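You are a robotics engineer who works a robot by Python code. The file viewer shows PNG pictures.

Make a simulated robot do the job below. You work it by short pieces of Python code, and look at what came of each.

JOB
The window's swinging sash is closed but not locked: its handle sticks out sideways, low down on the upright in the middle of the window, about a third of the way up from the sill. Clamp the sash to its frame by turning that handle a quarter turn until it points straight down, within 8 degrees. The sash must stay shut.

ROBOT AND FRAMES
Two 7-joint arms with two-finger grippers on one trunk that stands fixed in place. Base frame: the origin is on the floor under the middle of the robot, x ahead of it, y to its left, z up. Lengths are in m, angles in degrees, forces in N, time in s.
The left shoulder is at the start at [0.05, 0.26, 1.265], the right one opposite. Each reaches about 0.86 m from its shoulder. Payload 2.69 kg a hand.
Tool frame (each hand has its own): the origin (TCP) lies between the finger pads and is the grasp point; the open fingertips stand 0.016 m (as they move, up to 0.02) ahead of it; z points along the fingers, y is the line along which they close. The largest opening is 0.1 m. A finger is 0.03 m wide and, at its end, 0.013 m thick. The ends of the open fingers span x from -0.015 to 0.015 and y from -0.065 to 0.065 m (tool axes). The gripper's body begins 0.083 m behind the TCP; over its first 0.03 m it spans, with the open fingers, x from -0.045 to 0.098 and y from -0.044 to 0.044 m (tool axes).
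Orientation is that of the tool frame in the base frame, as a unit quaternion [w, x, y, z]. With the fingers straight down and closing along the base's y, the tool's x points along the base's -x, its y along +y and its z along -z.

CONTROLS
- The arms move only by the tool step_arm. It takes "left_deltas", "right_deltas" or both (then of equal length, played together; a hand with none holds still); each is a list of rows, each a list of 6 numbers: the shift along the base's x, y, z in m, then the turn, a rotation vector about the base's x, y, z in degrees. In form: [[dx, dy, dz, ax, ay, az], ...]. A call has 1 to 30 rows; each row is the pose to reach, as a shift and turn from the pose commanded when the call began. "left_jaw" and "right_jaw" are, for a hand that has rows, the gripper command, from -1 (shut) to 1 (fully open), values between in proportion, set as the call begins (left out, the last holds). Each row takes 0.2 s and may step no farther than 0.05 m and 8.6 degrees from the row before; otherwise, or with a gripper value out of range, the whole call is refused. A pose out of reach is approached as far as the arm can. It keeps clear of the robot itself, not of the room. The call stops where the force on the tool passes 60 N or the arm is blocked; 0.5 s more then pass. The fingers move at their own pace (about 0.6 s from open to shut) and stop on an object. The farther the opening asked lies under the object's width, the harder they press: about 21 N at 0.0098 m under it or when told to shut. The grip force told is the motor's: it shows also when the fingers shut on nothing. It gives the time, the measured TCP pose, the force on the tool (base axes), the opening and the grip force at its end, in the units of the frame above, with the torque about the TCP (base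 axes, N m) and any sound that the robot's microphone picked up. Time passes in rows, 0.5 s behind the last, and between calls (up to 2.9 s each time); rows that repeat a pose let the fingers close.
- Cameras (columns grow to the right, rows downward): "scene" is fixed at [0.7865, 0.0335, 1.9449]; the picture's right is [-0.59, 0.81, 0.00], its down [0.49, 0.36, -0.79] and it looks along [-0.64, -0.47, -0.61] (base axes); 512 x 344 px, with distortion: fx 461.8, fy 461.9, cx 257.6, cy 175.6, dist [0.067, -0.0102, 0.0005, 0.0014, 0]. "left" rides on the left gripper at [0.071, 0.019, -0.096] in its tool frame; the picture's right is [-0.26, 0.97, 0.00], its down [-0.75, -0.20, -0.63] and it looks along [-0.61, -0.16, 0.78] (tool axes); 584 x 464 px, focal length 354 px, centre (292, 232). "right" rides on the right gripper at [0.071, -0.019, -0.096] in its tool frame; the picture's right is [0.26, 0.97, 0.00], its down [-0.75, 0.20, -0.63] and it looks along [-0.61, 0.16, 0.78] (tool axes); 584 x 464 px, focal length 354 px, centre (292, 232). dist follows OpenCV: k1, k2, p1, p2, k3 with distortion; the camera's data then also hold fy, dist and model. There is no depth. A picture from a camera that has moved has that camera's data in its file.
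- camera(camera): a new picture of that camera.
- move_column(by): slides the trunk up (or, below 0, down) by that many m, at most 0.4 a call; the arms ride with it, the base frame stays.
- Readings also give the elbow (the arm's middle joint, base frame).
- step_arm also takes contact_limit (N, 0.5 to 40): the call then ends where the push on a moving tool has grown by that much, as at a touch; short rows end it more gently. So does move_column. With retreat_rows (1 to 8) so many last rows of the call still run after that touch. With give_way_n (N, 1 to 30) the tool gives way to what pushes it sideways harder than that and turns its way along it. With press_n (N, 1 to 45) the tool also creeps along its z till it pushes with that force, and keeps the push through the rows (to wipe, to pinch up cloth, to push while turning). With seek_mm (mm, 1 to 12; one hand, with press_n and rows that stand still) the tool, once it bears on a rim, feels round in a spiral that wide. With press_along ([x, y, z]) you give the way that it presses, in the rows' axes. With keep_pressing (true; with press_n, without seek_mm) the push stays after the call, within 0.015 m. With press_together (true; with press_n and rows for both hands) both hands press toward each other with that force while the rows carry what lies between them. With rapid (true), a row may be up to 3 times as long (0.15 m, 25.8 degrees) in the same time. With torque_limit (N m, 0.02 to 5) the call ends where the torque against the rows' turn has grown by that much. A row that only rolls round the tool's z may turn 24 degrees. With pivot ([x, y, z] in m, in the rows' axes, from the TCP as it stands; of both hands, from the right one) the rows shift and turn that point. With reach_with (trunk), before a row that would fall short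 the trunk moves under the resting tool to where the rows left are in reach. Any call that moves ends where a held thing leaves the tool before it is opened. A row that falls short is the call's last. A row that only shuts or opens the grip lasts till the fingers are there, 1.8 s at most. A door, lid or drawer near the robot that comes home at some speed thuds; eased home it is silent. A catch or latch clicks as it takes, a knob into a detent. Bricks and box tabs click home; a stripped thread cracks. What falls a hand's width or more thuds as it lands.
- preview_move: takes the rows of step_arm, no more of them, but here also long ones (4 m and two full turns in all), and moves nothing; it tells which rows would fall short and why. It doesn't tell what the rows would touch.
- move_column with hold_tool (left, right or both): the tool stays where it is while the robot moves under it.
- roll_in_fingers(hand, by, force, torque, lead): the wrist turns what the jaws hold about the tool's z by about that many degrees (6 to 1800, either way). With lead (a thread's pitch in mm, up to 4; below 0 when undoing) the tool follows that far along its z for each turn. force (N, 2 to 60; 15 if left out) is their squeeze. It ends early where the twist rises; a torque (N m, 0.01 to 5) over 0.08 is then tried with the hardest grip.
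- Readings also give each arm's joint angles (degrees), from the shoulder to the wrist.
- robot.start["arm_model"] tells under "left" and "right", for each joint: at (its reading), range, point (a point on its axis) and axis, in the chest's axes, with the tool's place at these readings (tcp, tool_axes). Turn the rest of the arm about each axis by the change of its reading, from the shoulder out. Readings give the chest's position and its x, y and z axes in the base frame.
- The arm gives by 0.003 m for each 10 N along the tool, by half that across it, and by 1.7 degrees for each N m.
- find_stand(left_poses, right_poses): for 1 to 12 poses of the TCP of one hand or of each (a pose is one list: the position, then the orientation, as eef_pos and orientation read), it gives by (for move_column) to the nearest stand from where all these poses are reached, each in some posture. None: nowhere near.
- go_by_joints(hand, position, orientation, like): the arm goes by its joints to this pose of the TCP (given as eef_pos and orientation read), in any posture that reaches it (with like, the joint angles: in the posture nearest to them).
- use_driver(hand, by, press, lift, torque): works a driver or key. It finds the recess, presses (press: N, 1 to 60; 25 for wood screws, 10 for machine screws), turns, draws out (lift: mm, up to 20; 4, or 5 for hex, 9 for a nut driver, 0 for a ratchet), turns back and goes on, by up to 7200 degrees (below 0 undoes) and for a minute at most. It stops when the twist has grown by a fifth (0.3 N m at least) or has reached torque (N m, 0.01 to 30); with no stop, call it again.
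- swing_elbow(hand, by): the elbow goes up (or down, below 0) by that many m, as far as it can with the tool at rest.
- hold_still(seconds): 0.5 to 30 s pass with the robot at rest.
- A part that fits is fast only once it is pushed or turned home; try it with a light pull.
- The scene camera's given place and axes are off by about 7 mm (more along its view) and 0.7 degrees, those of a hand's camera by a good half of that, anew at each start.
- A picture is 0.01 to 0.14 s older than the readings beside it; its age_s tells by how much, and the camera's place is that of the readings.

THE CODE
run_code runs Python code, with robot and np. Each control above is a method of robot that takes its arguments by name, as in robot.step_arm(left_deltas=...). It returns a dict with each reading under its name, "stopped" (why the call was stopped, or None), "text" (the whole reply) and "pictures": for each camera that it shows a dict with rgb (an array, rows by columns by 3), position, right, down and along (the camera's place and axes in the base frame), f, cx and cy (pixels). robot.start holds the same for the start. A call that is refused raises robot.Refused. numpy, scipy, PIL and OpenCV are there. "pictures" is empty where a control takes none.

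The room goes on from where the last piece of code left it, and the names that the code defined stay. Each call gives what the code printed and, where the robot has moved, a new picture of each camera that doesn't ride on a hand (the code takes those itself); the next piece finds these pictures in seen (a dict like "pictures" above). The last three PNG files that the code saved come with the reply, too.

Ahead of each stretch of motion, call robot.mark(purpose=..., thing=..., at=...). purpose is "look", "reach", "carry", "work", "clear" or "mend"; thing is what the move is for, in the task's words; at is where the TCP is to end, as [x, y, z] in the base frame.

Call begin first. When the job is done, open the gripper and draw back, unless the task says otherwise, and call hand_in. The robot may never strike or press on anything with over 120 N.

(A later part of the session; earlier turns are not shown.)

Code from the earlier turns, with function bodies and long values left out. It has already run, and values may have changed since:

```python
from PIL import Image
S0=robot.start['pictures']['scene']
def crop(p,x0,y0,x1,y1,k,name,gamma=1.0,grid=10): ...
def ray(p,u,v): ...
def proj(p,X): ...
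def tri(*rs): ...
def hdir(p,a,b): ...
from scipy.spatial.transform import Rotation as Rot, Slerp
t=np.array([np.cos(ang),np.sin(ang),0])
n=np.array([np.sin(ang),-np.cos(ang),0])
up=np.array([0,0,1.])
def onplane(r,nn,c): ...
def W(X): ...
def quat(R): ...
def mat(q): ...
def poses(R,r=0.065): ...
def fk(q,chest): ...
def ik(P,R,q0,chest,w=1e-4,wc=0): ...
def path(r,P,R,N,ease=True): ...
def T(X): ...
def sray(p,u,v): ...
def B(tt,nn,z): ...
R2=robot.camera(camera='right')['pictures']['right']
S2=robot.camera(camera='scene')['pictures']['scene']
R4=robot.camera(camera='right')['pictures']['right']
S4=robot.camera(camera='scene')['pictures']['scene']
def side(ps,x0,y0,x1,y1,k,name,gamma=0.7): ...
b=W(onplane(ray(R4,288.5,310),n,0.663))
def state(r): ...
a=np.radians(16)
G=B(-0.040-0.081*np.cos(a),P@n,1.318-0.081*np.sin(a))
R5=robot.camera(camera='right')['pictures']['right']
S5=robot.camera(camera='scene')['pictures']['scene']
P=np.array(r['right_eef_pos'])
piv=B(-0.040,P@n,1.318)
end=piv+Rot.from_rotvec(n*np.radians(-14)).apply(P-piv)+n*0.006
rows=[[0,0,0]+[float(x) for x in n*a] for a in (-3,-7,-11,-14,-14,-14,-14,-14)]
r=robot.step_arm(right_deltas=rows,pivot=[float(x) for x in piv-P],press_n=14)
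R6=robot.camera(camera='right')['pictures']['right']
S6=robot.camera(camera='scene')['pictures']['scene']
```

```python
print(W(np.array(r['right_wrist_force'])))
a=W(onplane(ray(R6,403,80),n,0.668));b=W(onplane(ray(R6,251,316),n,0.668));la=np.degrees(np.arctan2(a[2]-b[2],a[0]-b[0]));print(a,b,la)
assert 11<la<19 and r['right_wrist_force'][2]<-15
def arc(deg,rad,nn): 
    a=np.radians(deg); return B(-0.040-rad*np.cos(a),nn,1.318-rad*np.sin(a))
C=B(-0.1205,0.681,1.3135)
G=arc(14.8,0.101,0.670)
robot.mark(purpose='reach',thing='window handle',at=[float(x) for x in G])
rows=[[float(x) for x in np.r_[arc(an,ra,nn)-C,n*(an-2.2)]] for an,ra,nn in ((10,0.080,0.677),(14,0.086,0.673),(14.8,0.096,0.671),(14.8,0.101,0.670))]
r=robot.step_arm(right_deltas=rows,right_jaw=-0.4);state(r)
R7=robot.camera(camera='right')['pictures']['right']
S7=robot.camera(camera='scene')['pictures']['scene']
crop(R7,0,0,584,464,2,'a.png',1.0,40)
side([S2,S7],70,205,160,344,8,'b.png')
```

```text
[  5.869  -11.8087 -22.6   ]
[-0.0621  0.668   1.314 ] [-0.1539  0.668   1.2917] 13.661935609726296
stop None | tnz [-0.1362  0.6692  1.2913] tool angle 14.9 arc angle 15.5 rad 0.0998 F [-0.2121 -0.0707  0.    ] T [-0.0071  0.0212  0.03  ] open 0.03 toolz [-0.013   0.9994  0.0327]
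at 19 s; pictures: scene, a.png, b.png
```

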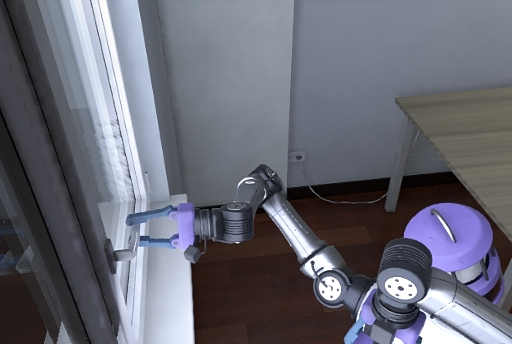

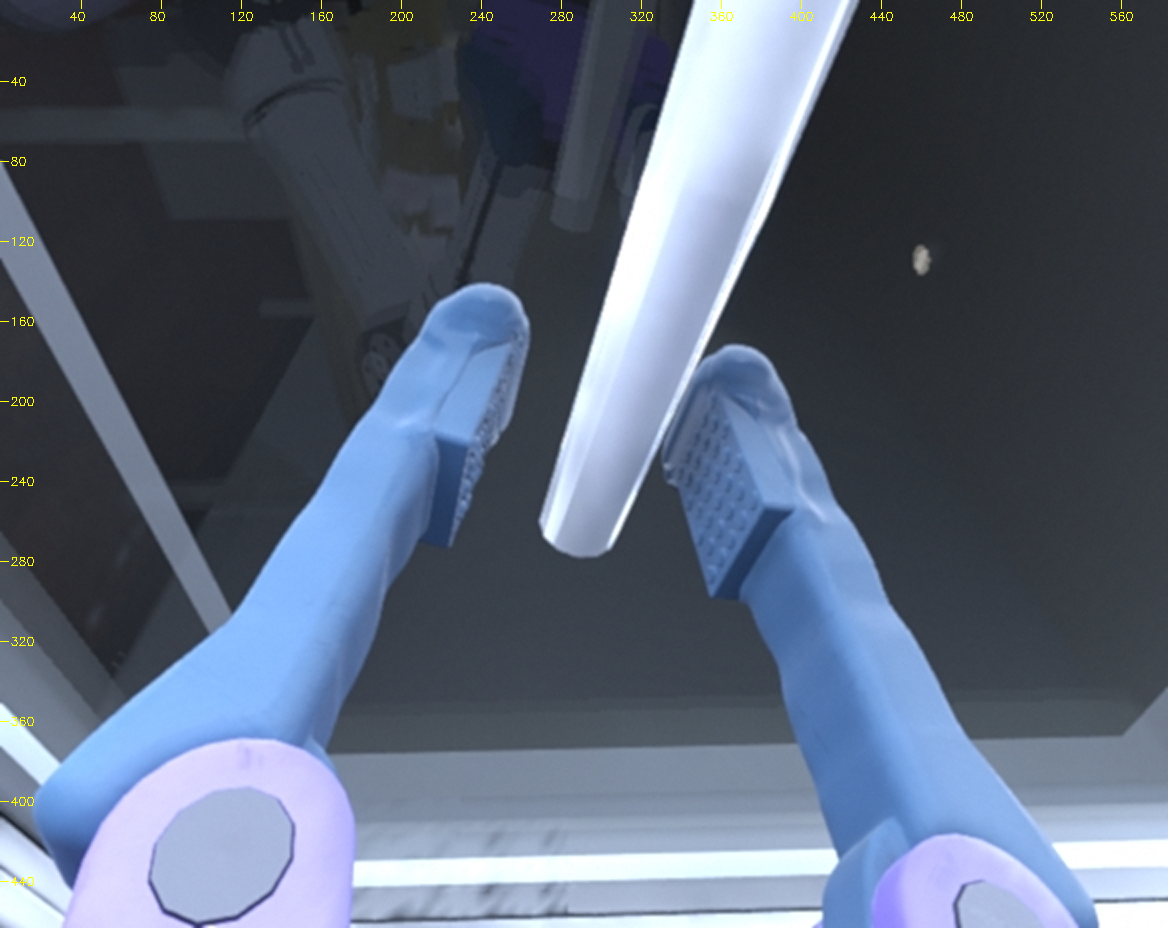

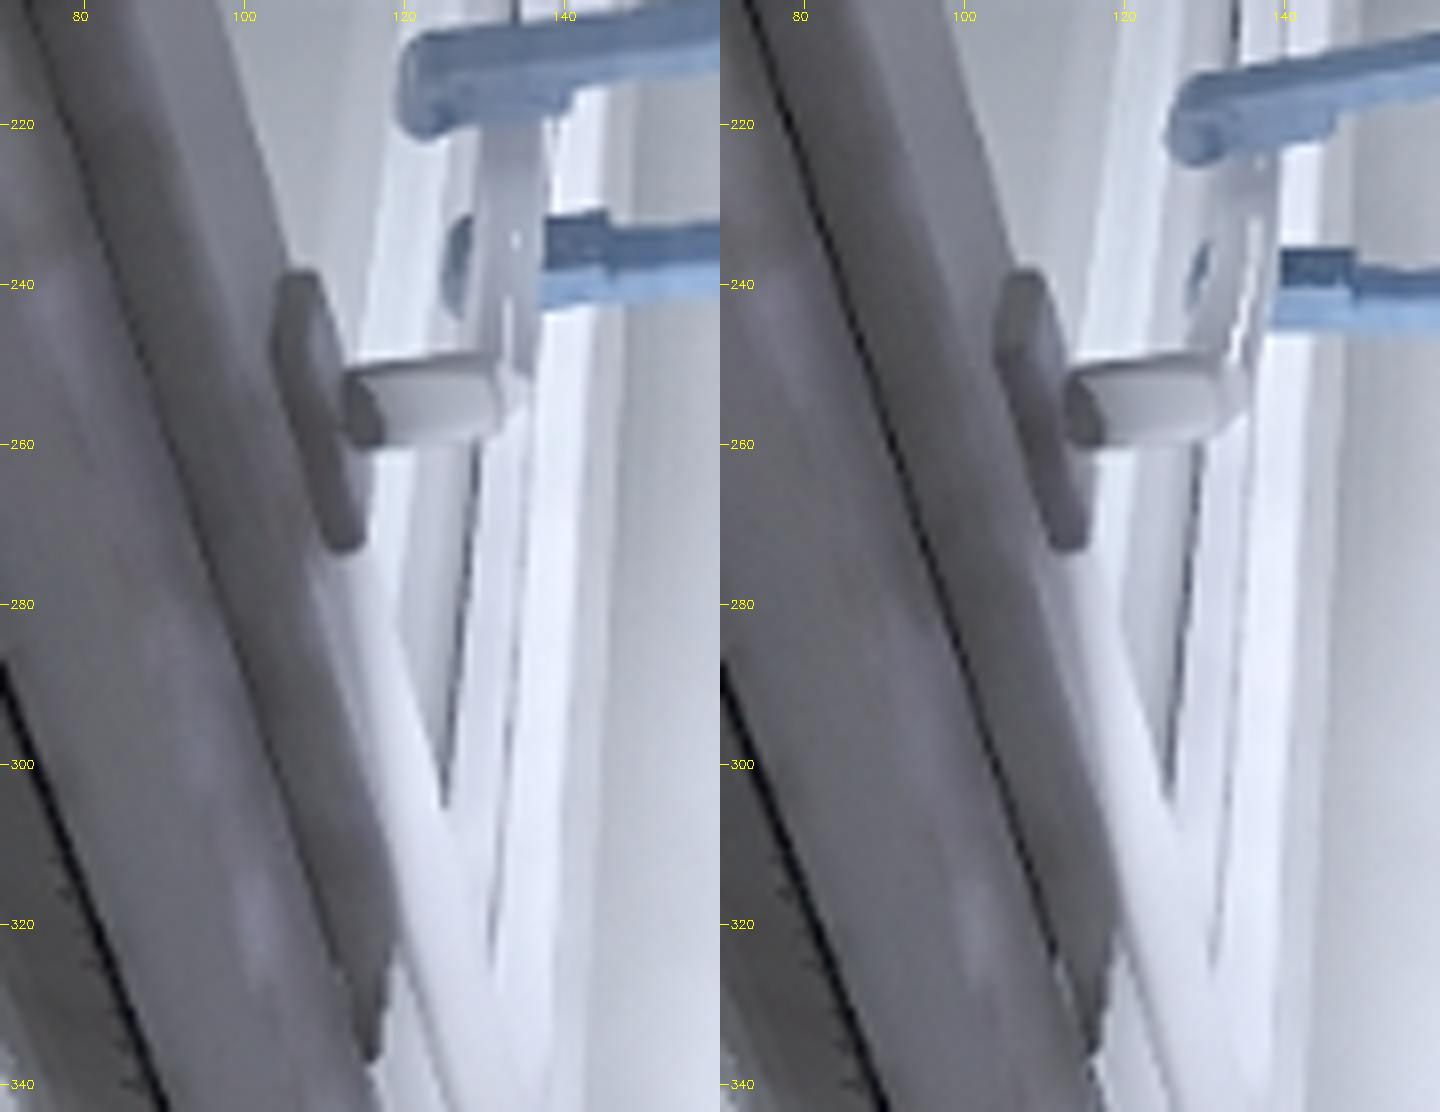

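```python
P=np.array(r['right_eef_pos'])
G=arc(14.3,0.100,0.671)
robot.mark(purpose='reach',thing='window handle',at=[float(x) for x in G])
r=robot.step_arm(right_deltas=[[float(x) for x in np.r_[G-P,t*1.5+up*0.5]]]*2,right_jaw=-1);state(r)
assert 0.005<r['right_opening']<0.016
robot.mark(purpose='work',thing='window handle',at=[float(x) for x in arc(90,0.1,0.673)])
C=G.copy();A0=14.9
angs=np.r_[15,16.5,np.linspace(19,90,22)]
# the arm gives about 9 degrees of arc under this load, so the place leads the wrist's roll
rows=[[float(x) for x in np.r_[arc(a,0.100+0.001*min(1,(a-14.3)/10),0.671)-C,n*(a-6*min(1,(a-14.3)/10)-A0)]] for a in angs]
r=robot.step_arm(right_deltas=rows,press_n=12,contact_limit=40);print(r['text']);state(r)
R8=robot.camera(camera='right')['pictures']['right']
S8=robot.camera(camera='scene')['pictures']['scene']
crop(R8,0,0,584,464,2,'a.png',1.0,40)
side([S2,S8],70,205,170,344,7,'b.png')
```

```text
stop None | tnz [-0.1375  0.6718  1.2928] tool angle 14.8 arc angle 14.5 rad 0.1007 F [-0.5657 -0.5657 -0.1   ] T [ 0.0212  0.0071 -0.04  ] open 0.0107 toolz [-0.0031  1.      0.0009]
time: 26.1
left_eef_pos: [0.2973, -0.0629, 1.2387]
left_orientation: [0.003, 0.0, 1.0, 0.002]
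left_wrist_force: [0.0, -0.3, -0.5]
left_torque: [0.01, -0.02, -0.02]
left_opening: 0.1003
left_gripper_force: 0.1
left_joint angles: [147.3, -4.9, -86.3, 57.1, -36.9, 115.1, -103.3]
left_elbow: [0.2243, 0.2133, 1.2903]
right_eef_pos: [0.4411, -0.517, 1.2226]
right_orientation: [0.306, 0.662, -0.244, 0.639]
right_wrist_force: [-29.6, -12.4, 1.7]
right_torque: [-0.01, -0.03, 0.07]
right_opening: 0.0063
right_gripper_force: 20.7
right_joint angles: [5.0, 113.2, 25.0, 123.3, -143.2, 86.8, 74.2]
right_elbow: [0.0578, -0.5581, 1.151]
right joints allow a turn about the tool's z of: [110.0, -270.0]
trunk travel left (down, up): [-0.073, 0.249]
chest position: [-0.0035, -0.0021, 1.0152]
chest axes: [[1.0, 0.0, 0.0046], [0.0, 1.0, 0.002], [-0.0046, -0.002, 1.0]]
stop None | tnz [-0.0537  0.6775  1.2226] tool angle 84.6 arc angle 81.8 rad 0.0964 F [-29.6985 -12.1622   1.7   ] T [-0.0283  0.0141  0.07  ] open 0.0063 toolz [-0.0143  0.9999  0.0042]
at 26 s; pictures: scene, a.png, b.png
```

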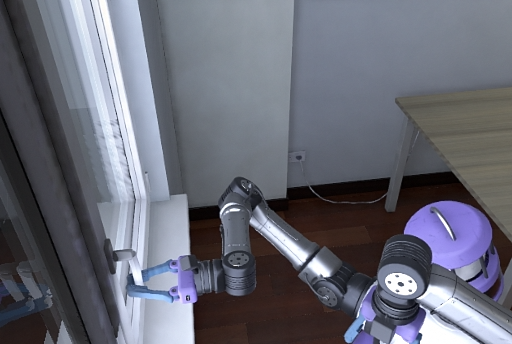

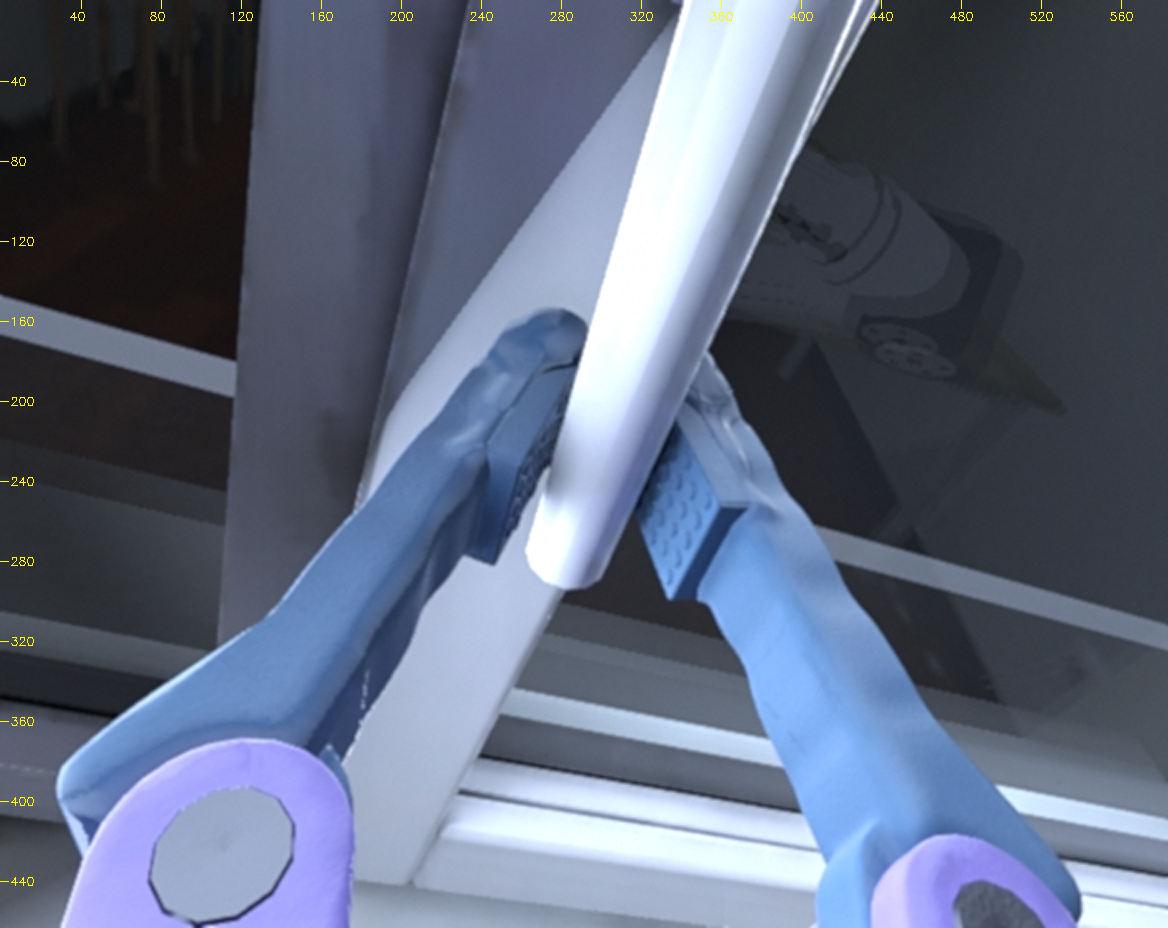

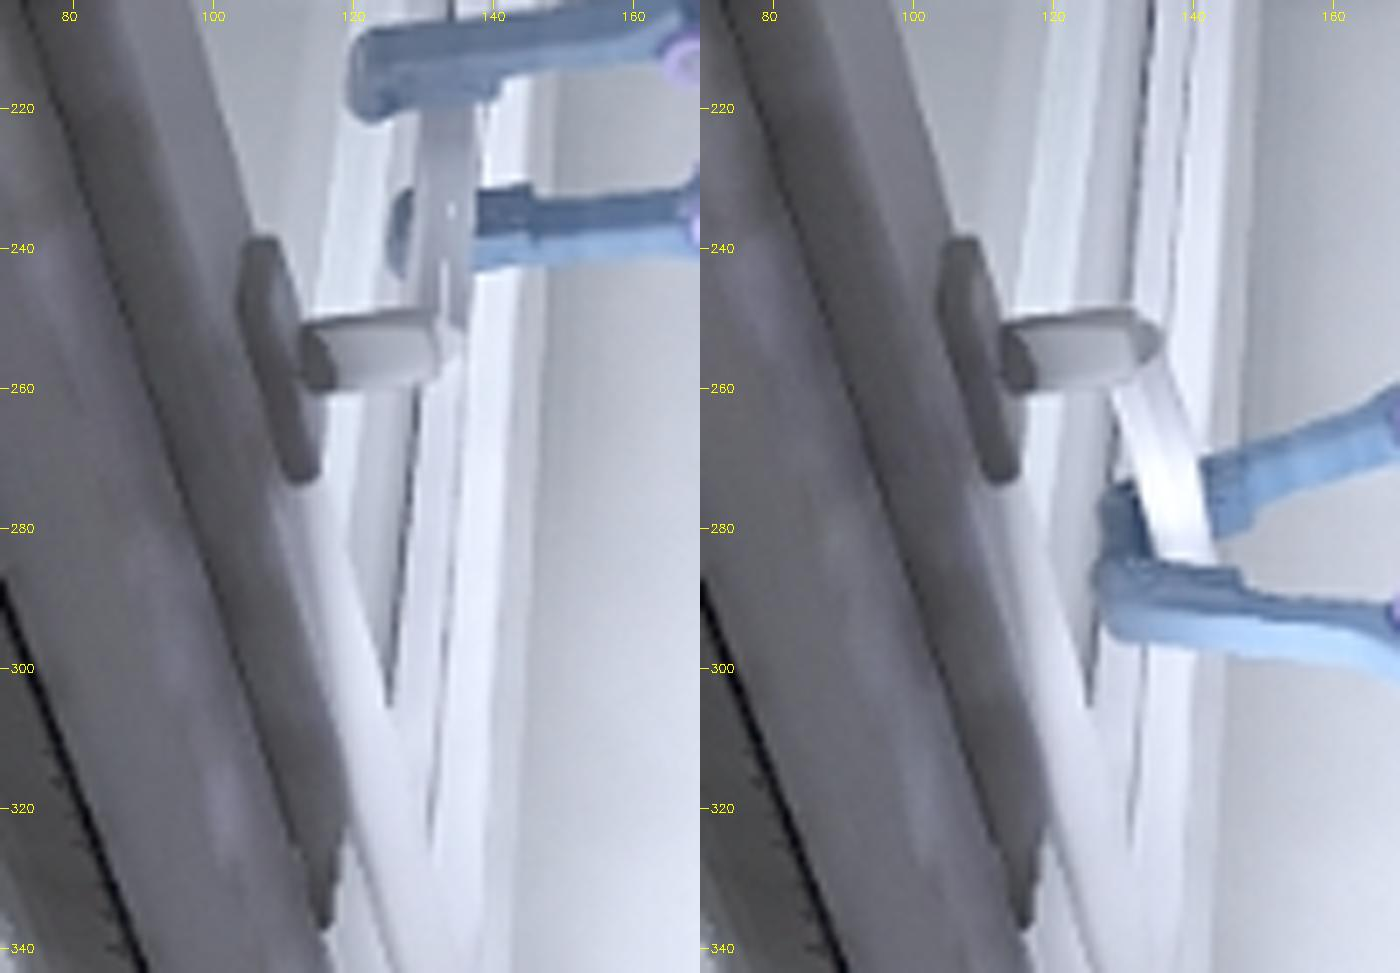

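```python
def lang(p,a,b,nn):
    a=W(onplane(ray(p,*a),n,nn));b=W(onplane(ray(p,*b),n,nn));return np.degrees(np.arctan2(a[2]-b[2],a[0]-b[0])),a,b
l1=lang(R8,(340,2),(263,272),0.670);l2=lang(R8,(438,2),(304,280),0.668);e=lang(R8,(234,2),(178,250),0.715)
print(l1,l2,e,sep='\n')
la=(l1[0]+l2[0])/2-(e[0]-90);print(la)
rest=90-la; assert 5<rest<11
robot.mark(purpose='work',thing='window handle',at=[float(x) for x in arc(90,0.097,0.677)])
rows=[[float(x) for x in np.r_[t*0.0985*np.radians(rest)*k-up*0.0005*k,n*6*k]] for k in (0.25,0.5,0.75,1)]
r=robot.step_arm(right_deltas=rows,press_n=11,contact_limit=15);print(r['text']);state(r)
R9=robot.camera(camera='right')['pictures']['right']
S9=robot.camera(camera='scene')['pictures']['scene']
crop(R9,0,0,584,464,2,'a.png',1.0,40)
side([S2,S9],70,205,170,344,7,'b.png')
```

```text
(np.float64(83.74133310038619), array([-0.0395,  0.67  ,  1.2865]), array([-0.0486,  0.67  ,  1.2034]))
(np.float64(86.93495566596982), array([-0.0583,  0.668 ,  1.2937]), array([-0.063 ,  0.668 ,  1.2064]))
(np.float64(89.85502191064164), array([-0.015 ,  0.715 ,  1.2722]), array([-0.0153,  0.715 ,  1.1597]))
85.48312247253637
Traceback (most recent call last):
  File "code19", line 7, in <module>
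    rest=90-la; assert 5<rest<11
                       ^^^^^^^^^
AssertionError
at 26 s; pictures: none, as the robot has not moved
```

```python
rest=5.2
P=np.array(r['right_eef_pos'])
robot.mark(purpose='work',thing='window handle',at=[float(x) for x in P+t*0.0087])
rows=[[float(x) for x in np.r_[t*0.096*np.radians(rest)*k-up*0.0004*k,n*rest*k]] for k in (0.33,0.67,1)]
r=robot.step_arm(right_deltas=rows,press_n=11,contact_limit=15);print(r['text']);state(r)
R9=robot.camera(camera='right')['pictures']['right']
S9=robot.camera(camera='scene')['pictures']['scene']
crop(R9,0,0,584,464,2,'a.png',1.0,40)
side([S2,S9],70,205,170,344,7,'b.png')
```

```text
time: 27.1
left_eef_pos: [0.2972, -0.0627, 1.2386]
left_orientation: [0.003, 0.0, 1.0, 0.002]
left_wrist_force: [-1.1, 0.7, 0.4]
left_torque: [0.0, -0.03, -0.01]
left_opening: 0.1003
left_gripper_force: 0.0
left_joint angles: [147.3, -4.9, -86.3, 57.1, -36.9, 115.1, -103.3]
left_elbow: [0.2243, 0.2133, 1.2903]
right_eef_pos: [0.4483, -0.5104, 1.2229]
right_orientation: [0.278, 0.65, -0.276, 0.651]
right_wrist_force: [-29.5, -13.0, 1.6]
right_torque: [-0.02, 0.06, 0.01]
right_opening: 0.0062
right_gripper_force: 21.1
right_joint angles: [2.0, 114.4, 27.1, 122.7, -143.1, 87.1, 80.8]
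right_elbow: [0.0602, -0.5569, 1.1609]
right joints allow a turn about the tool's z of: [100.0, -280.0]
trunk travel left (down, up): [-0.073, 0.249]
chest position: [-0.0036, -0.002, 1.0152]
chest axes: [[1.0, 0.0, 0.0047], [0.0, 1.0, 0.0018], [-0.0047, -0.0018, 1.0]]
heard: thud
stop None | tnz [-0.0439  0.6779  1.2229] tool angle 89.9 arc angle 87.6 rad 0.0952 F [-30.052  -11.6673   1.6   ] T [ 0.0283 -0.0566  0.01  ] open 0.0062 toolz [-0.0197  0.9998  0.0024]
at 27 s; pictures: scene, a.png, b.png
```

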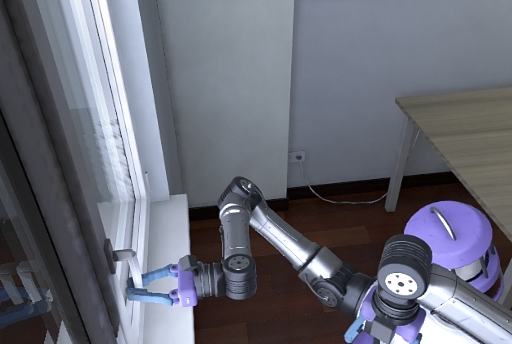

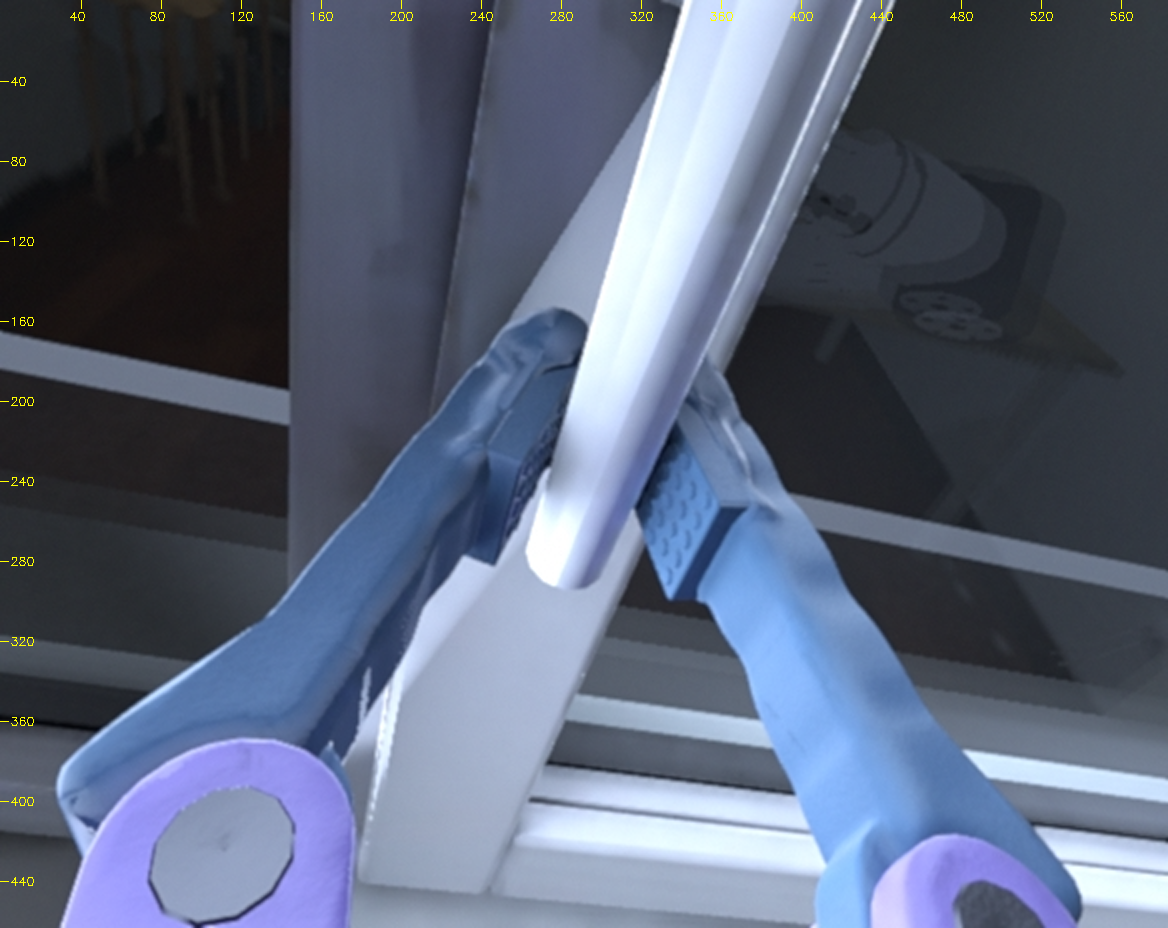

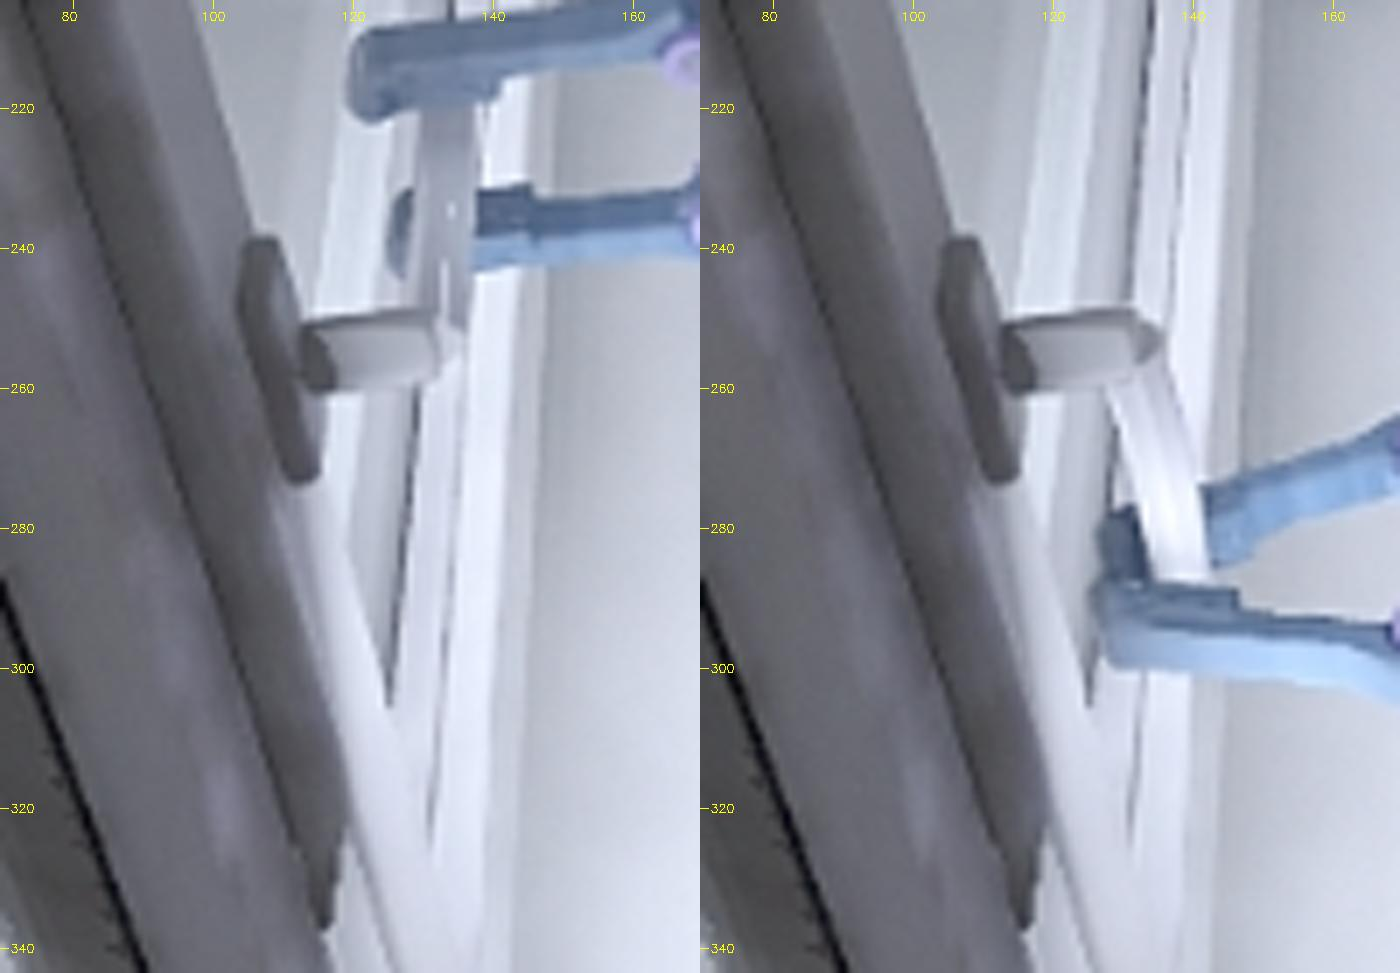

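```python
print(lang(R9,(340,2),(263,272),0.670)[0],lang(R9,(431,2),(302,280),0.668)[0],lang(R9,(247,2),(216,205),0.715)[0])
P=np.array(r['right_eef_pos'])
rows=[[float(x) for x in np.r_[-t*a-n*b,0,0,0]] for a,b in ((0.008,0.003),(0.013,0.005),(0.013,0.008),(0.013,0.02),(0.013,0.045),(0.013,0.075),(0.013,0.10),(0.013,0.11))]
pv=robot.preview_move(right_deltas=rows)['text'];print(pv)
assert 'every row' in pv
robot.mark(purpose='clear',thing='window handle',at=[float(x) for x in P-n*0.106])
r=robot.step_arm(right_deltas=rows,right_jaw=1);print(r['text']);state(r)
R10=robot.camera(camera='right')['pictures']['right']
S10=robot.camera(camera='scene')['pictures']['scene']
L10=robot.camera(camera='left')['pictures']['left']
crop(R10,0,0,584,464,2,'a.png',1.0,40)
side([S0,S10],60,180,180,344,6,'b.png')
crop(L10,0,0,584,464,2,'c.png',0.9,40)
```

```text
89.05390718407052 91.79705813095947 89.44303848369312
every row is in reach
time: 29.1
left_eef_pos: [0.3035, -0.0615, 1.2371]
left_orientation: [0.0, 0.0, 1.0, 0.0]
left_wrist_force: [-0.2, -0.3, 0.1]
left_torque: [0.0, 0.03, -0.01]
left_opening: 0.1003
left_gripper_force: 0.1
left_joint angles: [147.3, -4.9, -86.3, 57.1, -36.9, 115.1, -103.3]
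left_elbow: [0.2243, 0.2133, 1.2903]
right_eef_pos: [0.3716, -0.4378, 1.2178]
right_orientation: [0.277, 0.655, -0.266, 0.651]
right_wrist_force: [0.2, -0.8, -0.2]
right_torque: [-0.01, -0.02, -0.01]
right_opening: 0.0997
right_gripper_force: 0.1
right_joint angles: [9.8, 117.3, 32.9, 137.9, -131.1, 101.1, 84.4]
right_elbow: [0.0382, -0.5468, 1.175]
right joints allow a turn about the tool's z of: [100.0, -270.0]
trunk travel left (down, up): [-0.073, 0.249]
chest position: [0.0006, -0.0001, 1.0164]
chest axes: [[1.0, 0.0, -0.0001], [0.0, 1.0, 0.0001], [0.0001, -0.0001, 1.0]]
stop None | tnz [-0.0468  0.5723  1.2178] tool angle 89.1 arc angle 86.1 rad 0.1004 F [-0.4243  0.7071 -0.2   ] T [-0.0212  0.0071 -0.01  ] open 0.0997 toolz [-0.0027  1.      0.0007]
at 29 s; pictures: scene, a.png, b.png, c.png
```

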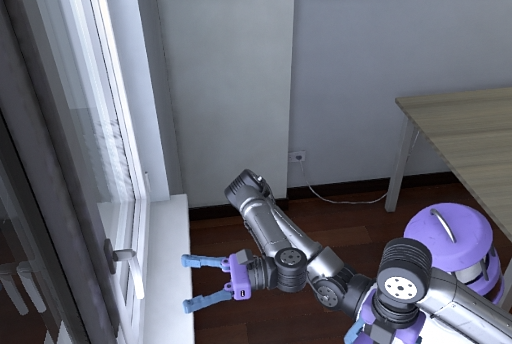

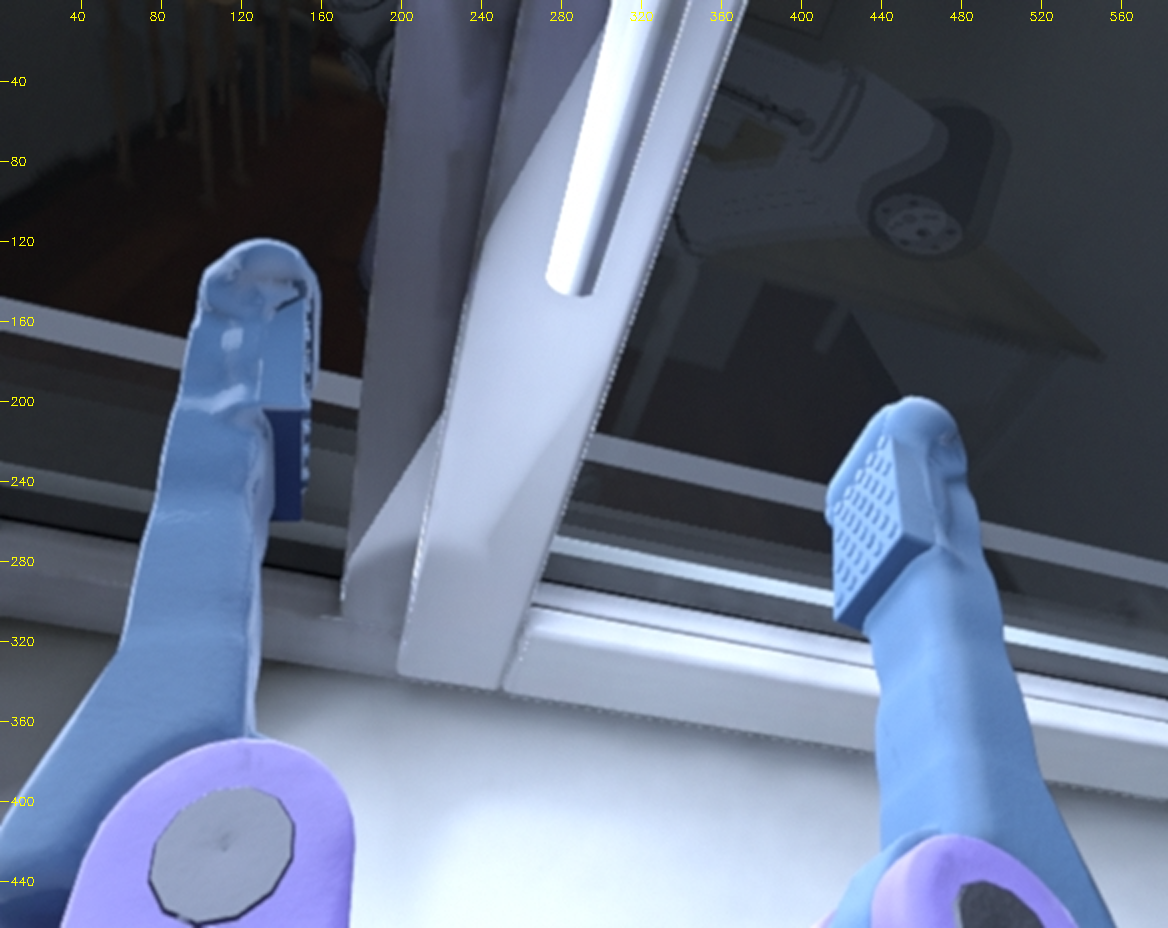

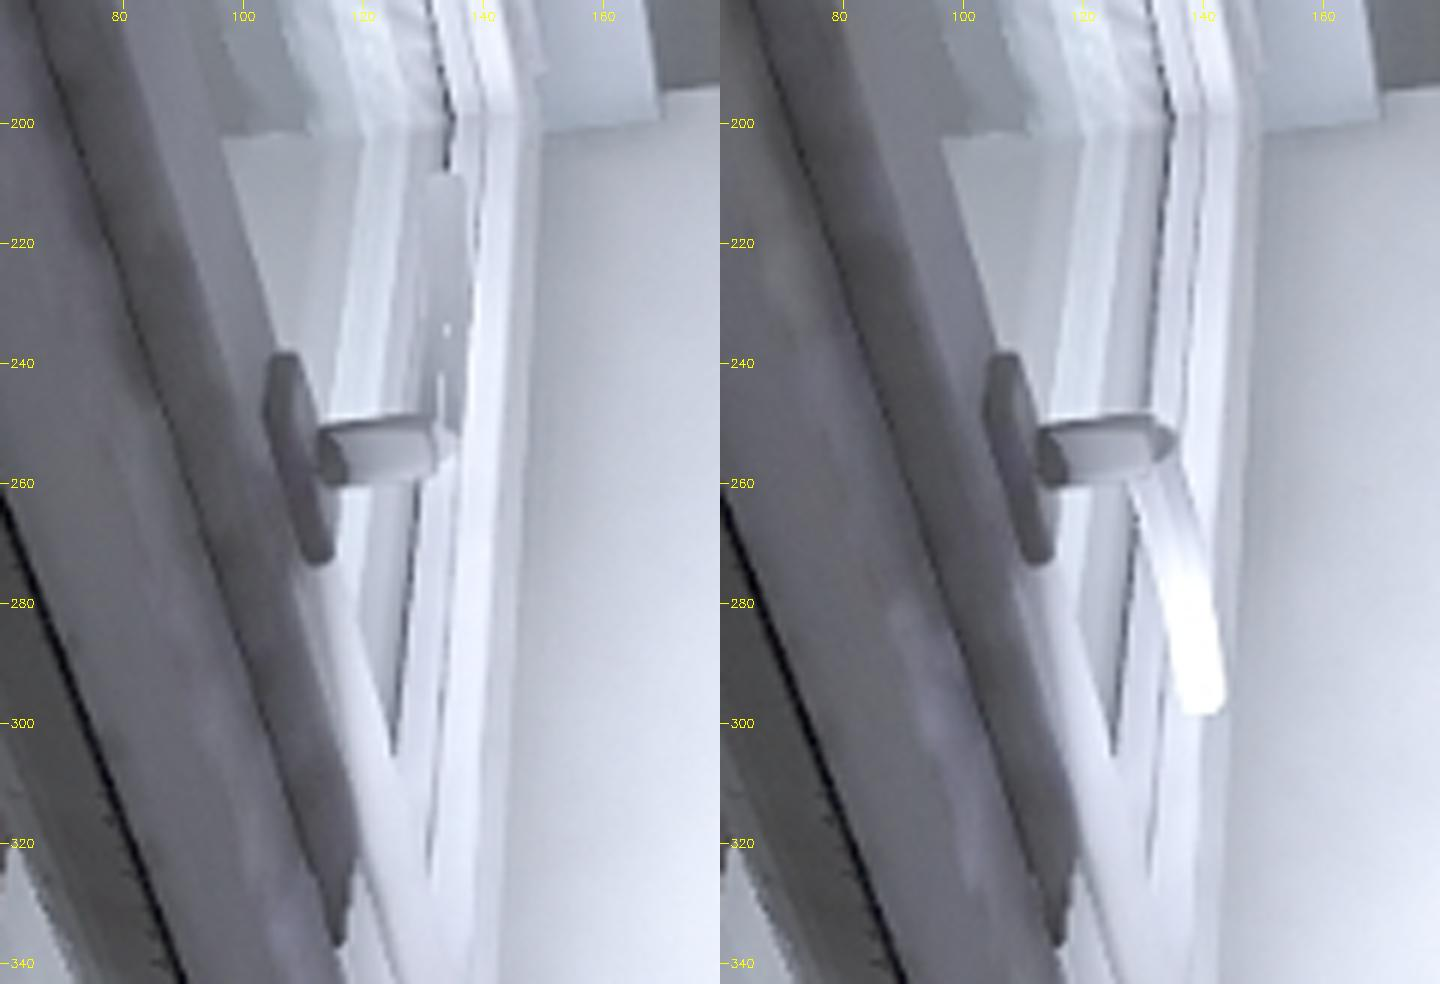

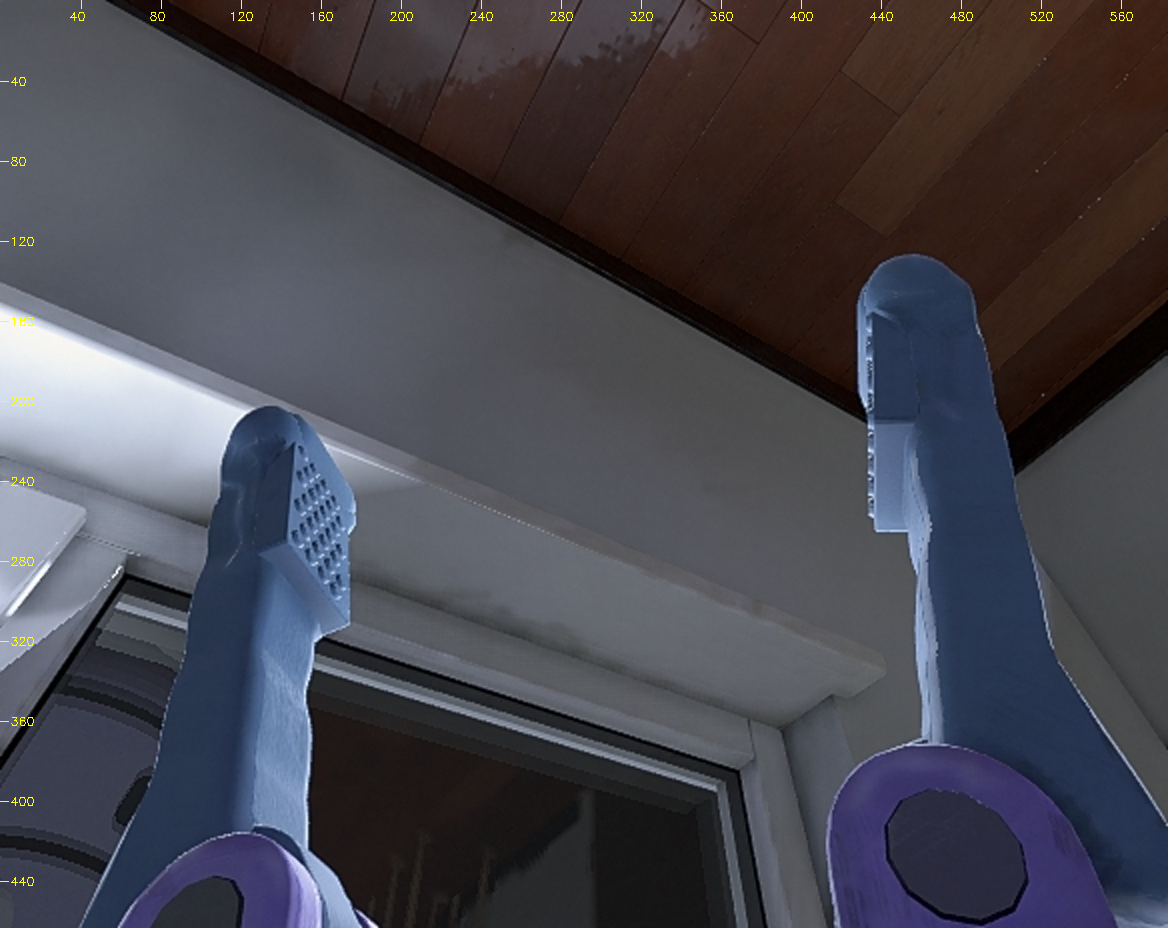

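```python
print(lang(R10,(305,2),(272,136),0.670)[0],lang(R10,(342,2),(296,143),0.668)[0],'upright',lang(R10,(372,2),(268,292),0.715)[0],lang(R10,(260,2),(201,320),0.715)[0])
```

```text
89.24723339036407 90.79486750249293 upright 90.01061317222539 89.66507563568057
at 29 s; pictures: none, as the robot has not moved
```

Request:
hand_in()

```text
Handed in.
```

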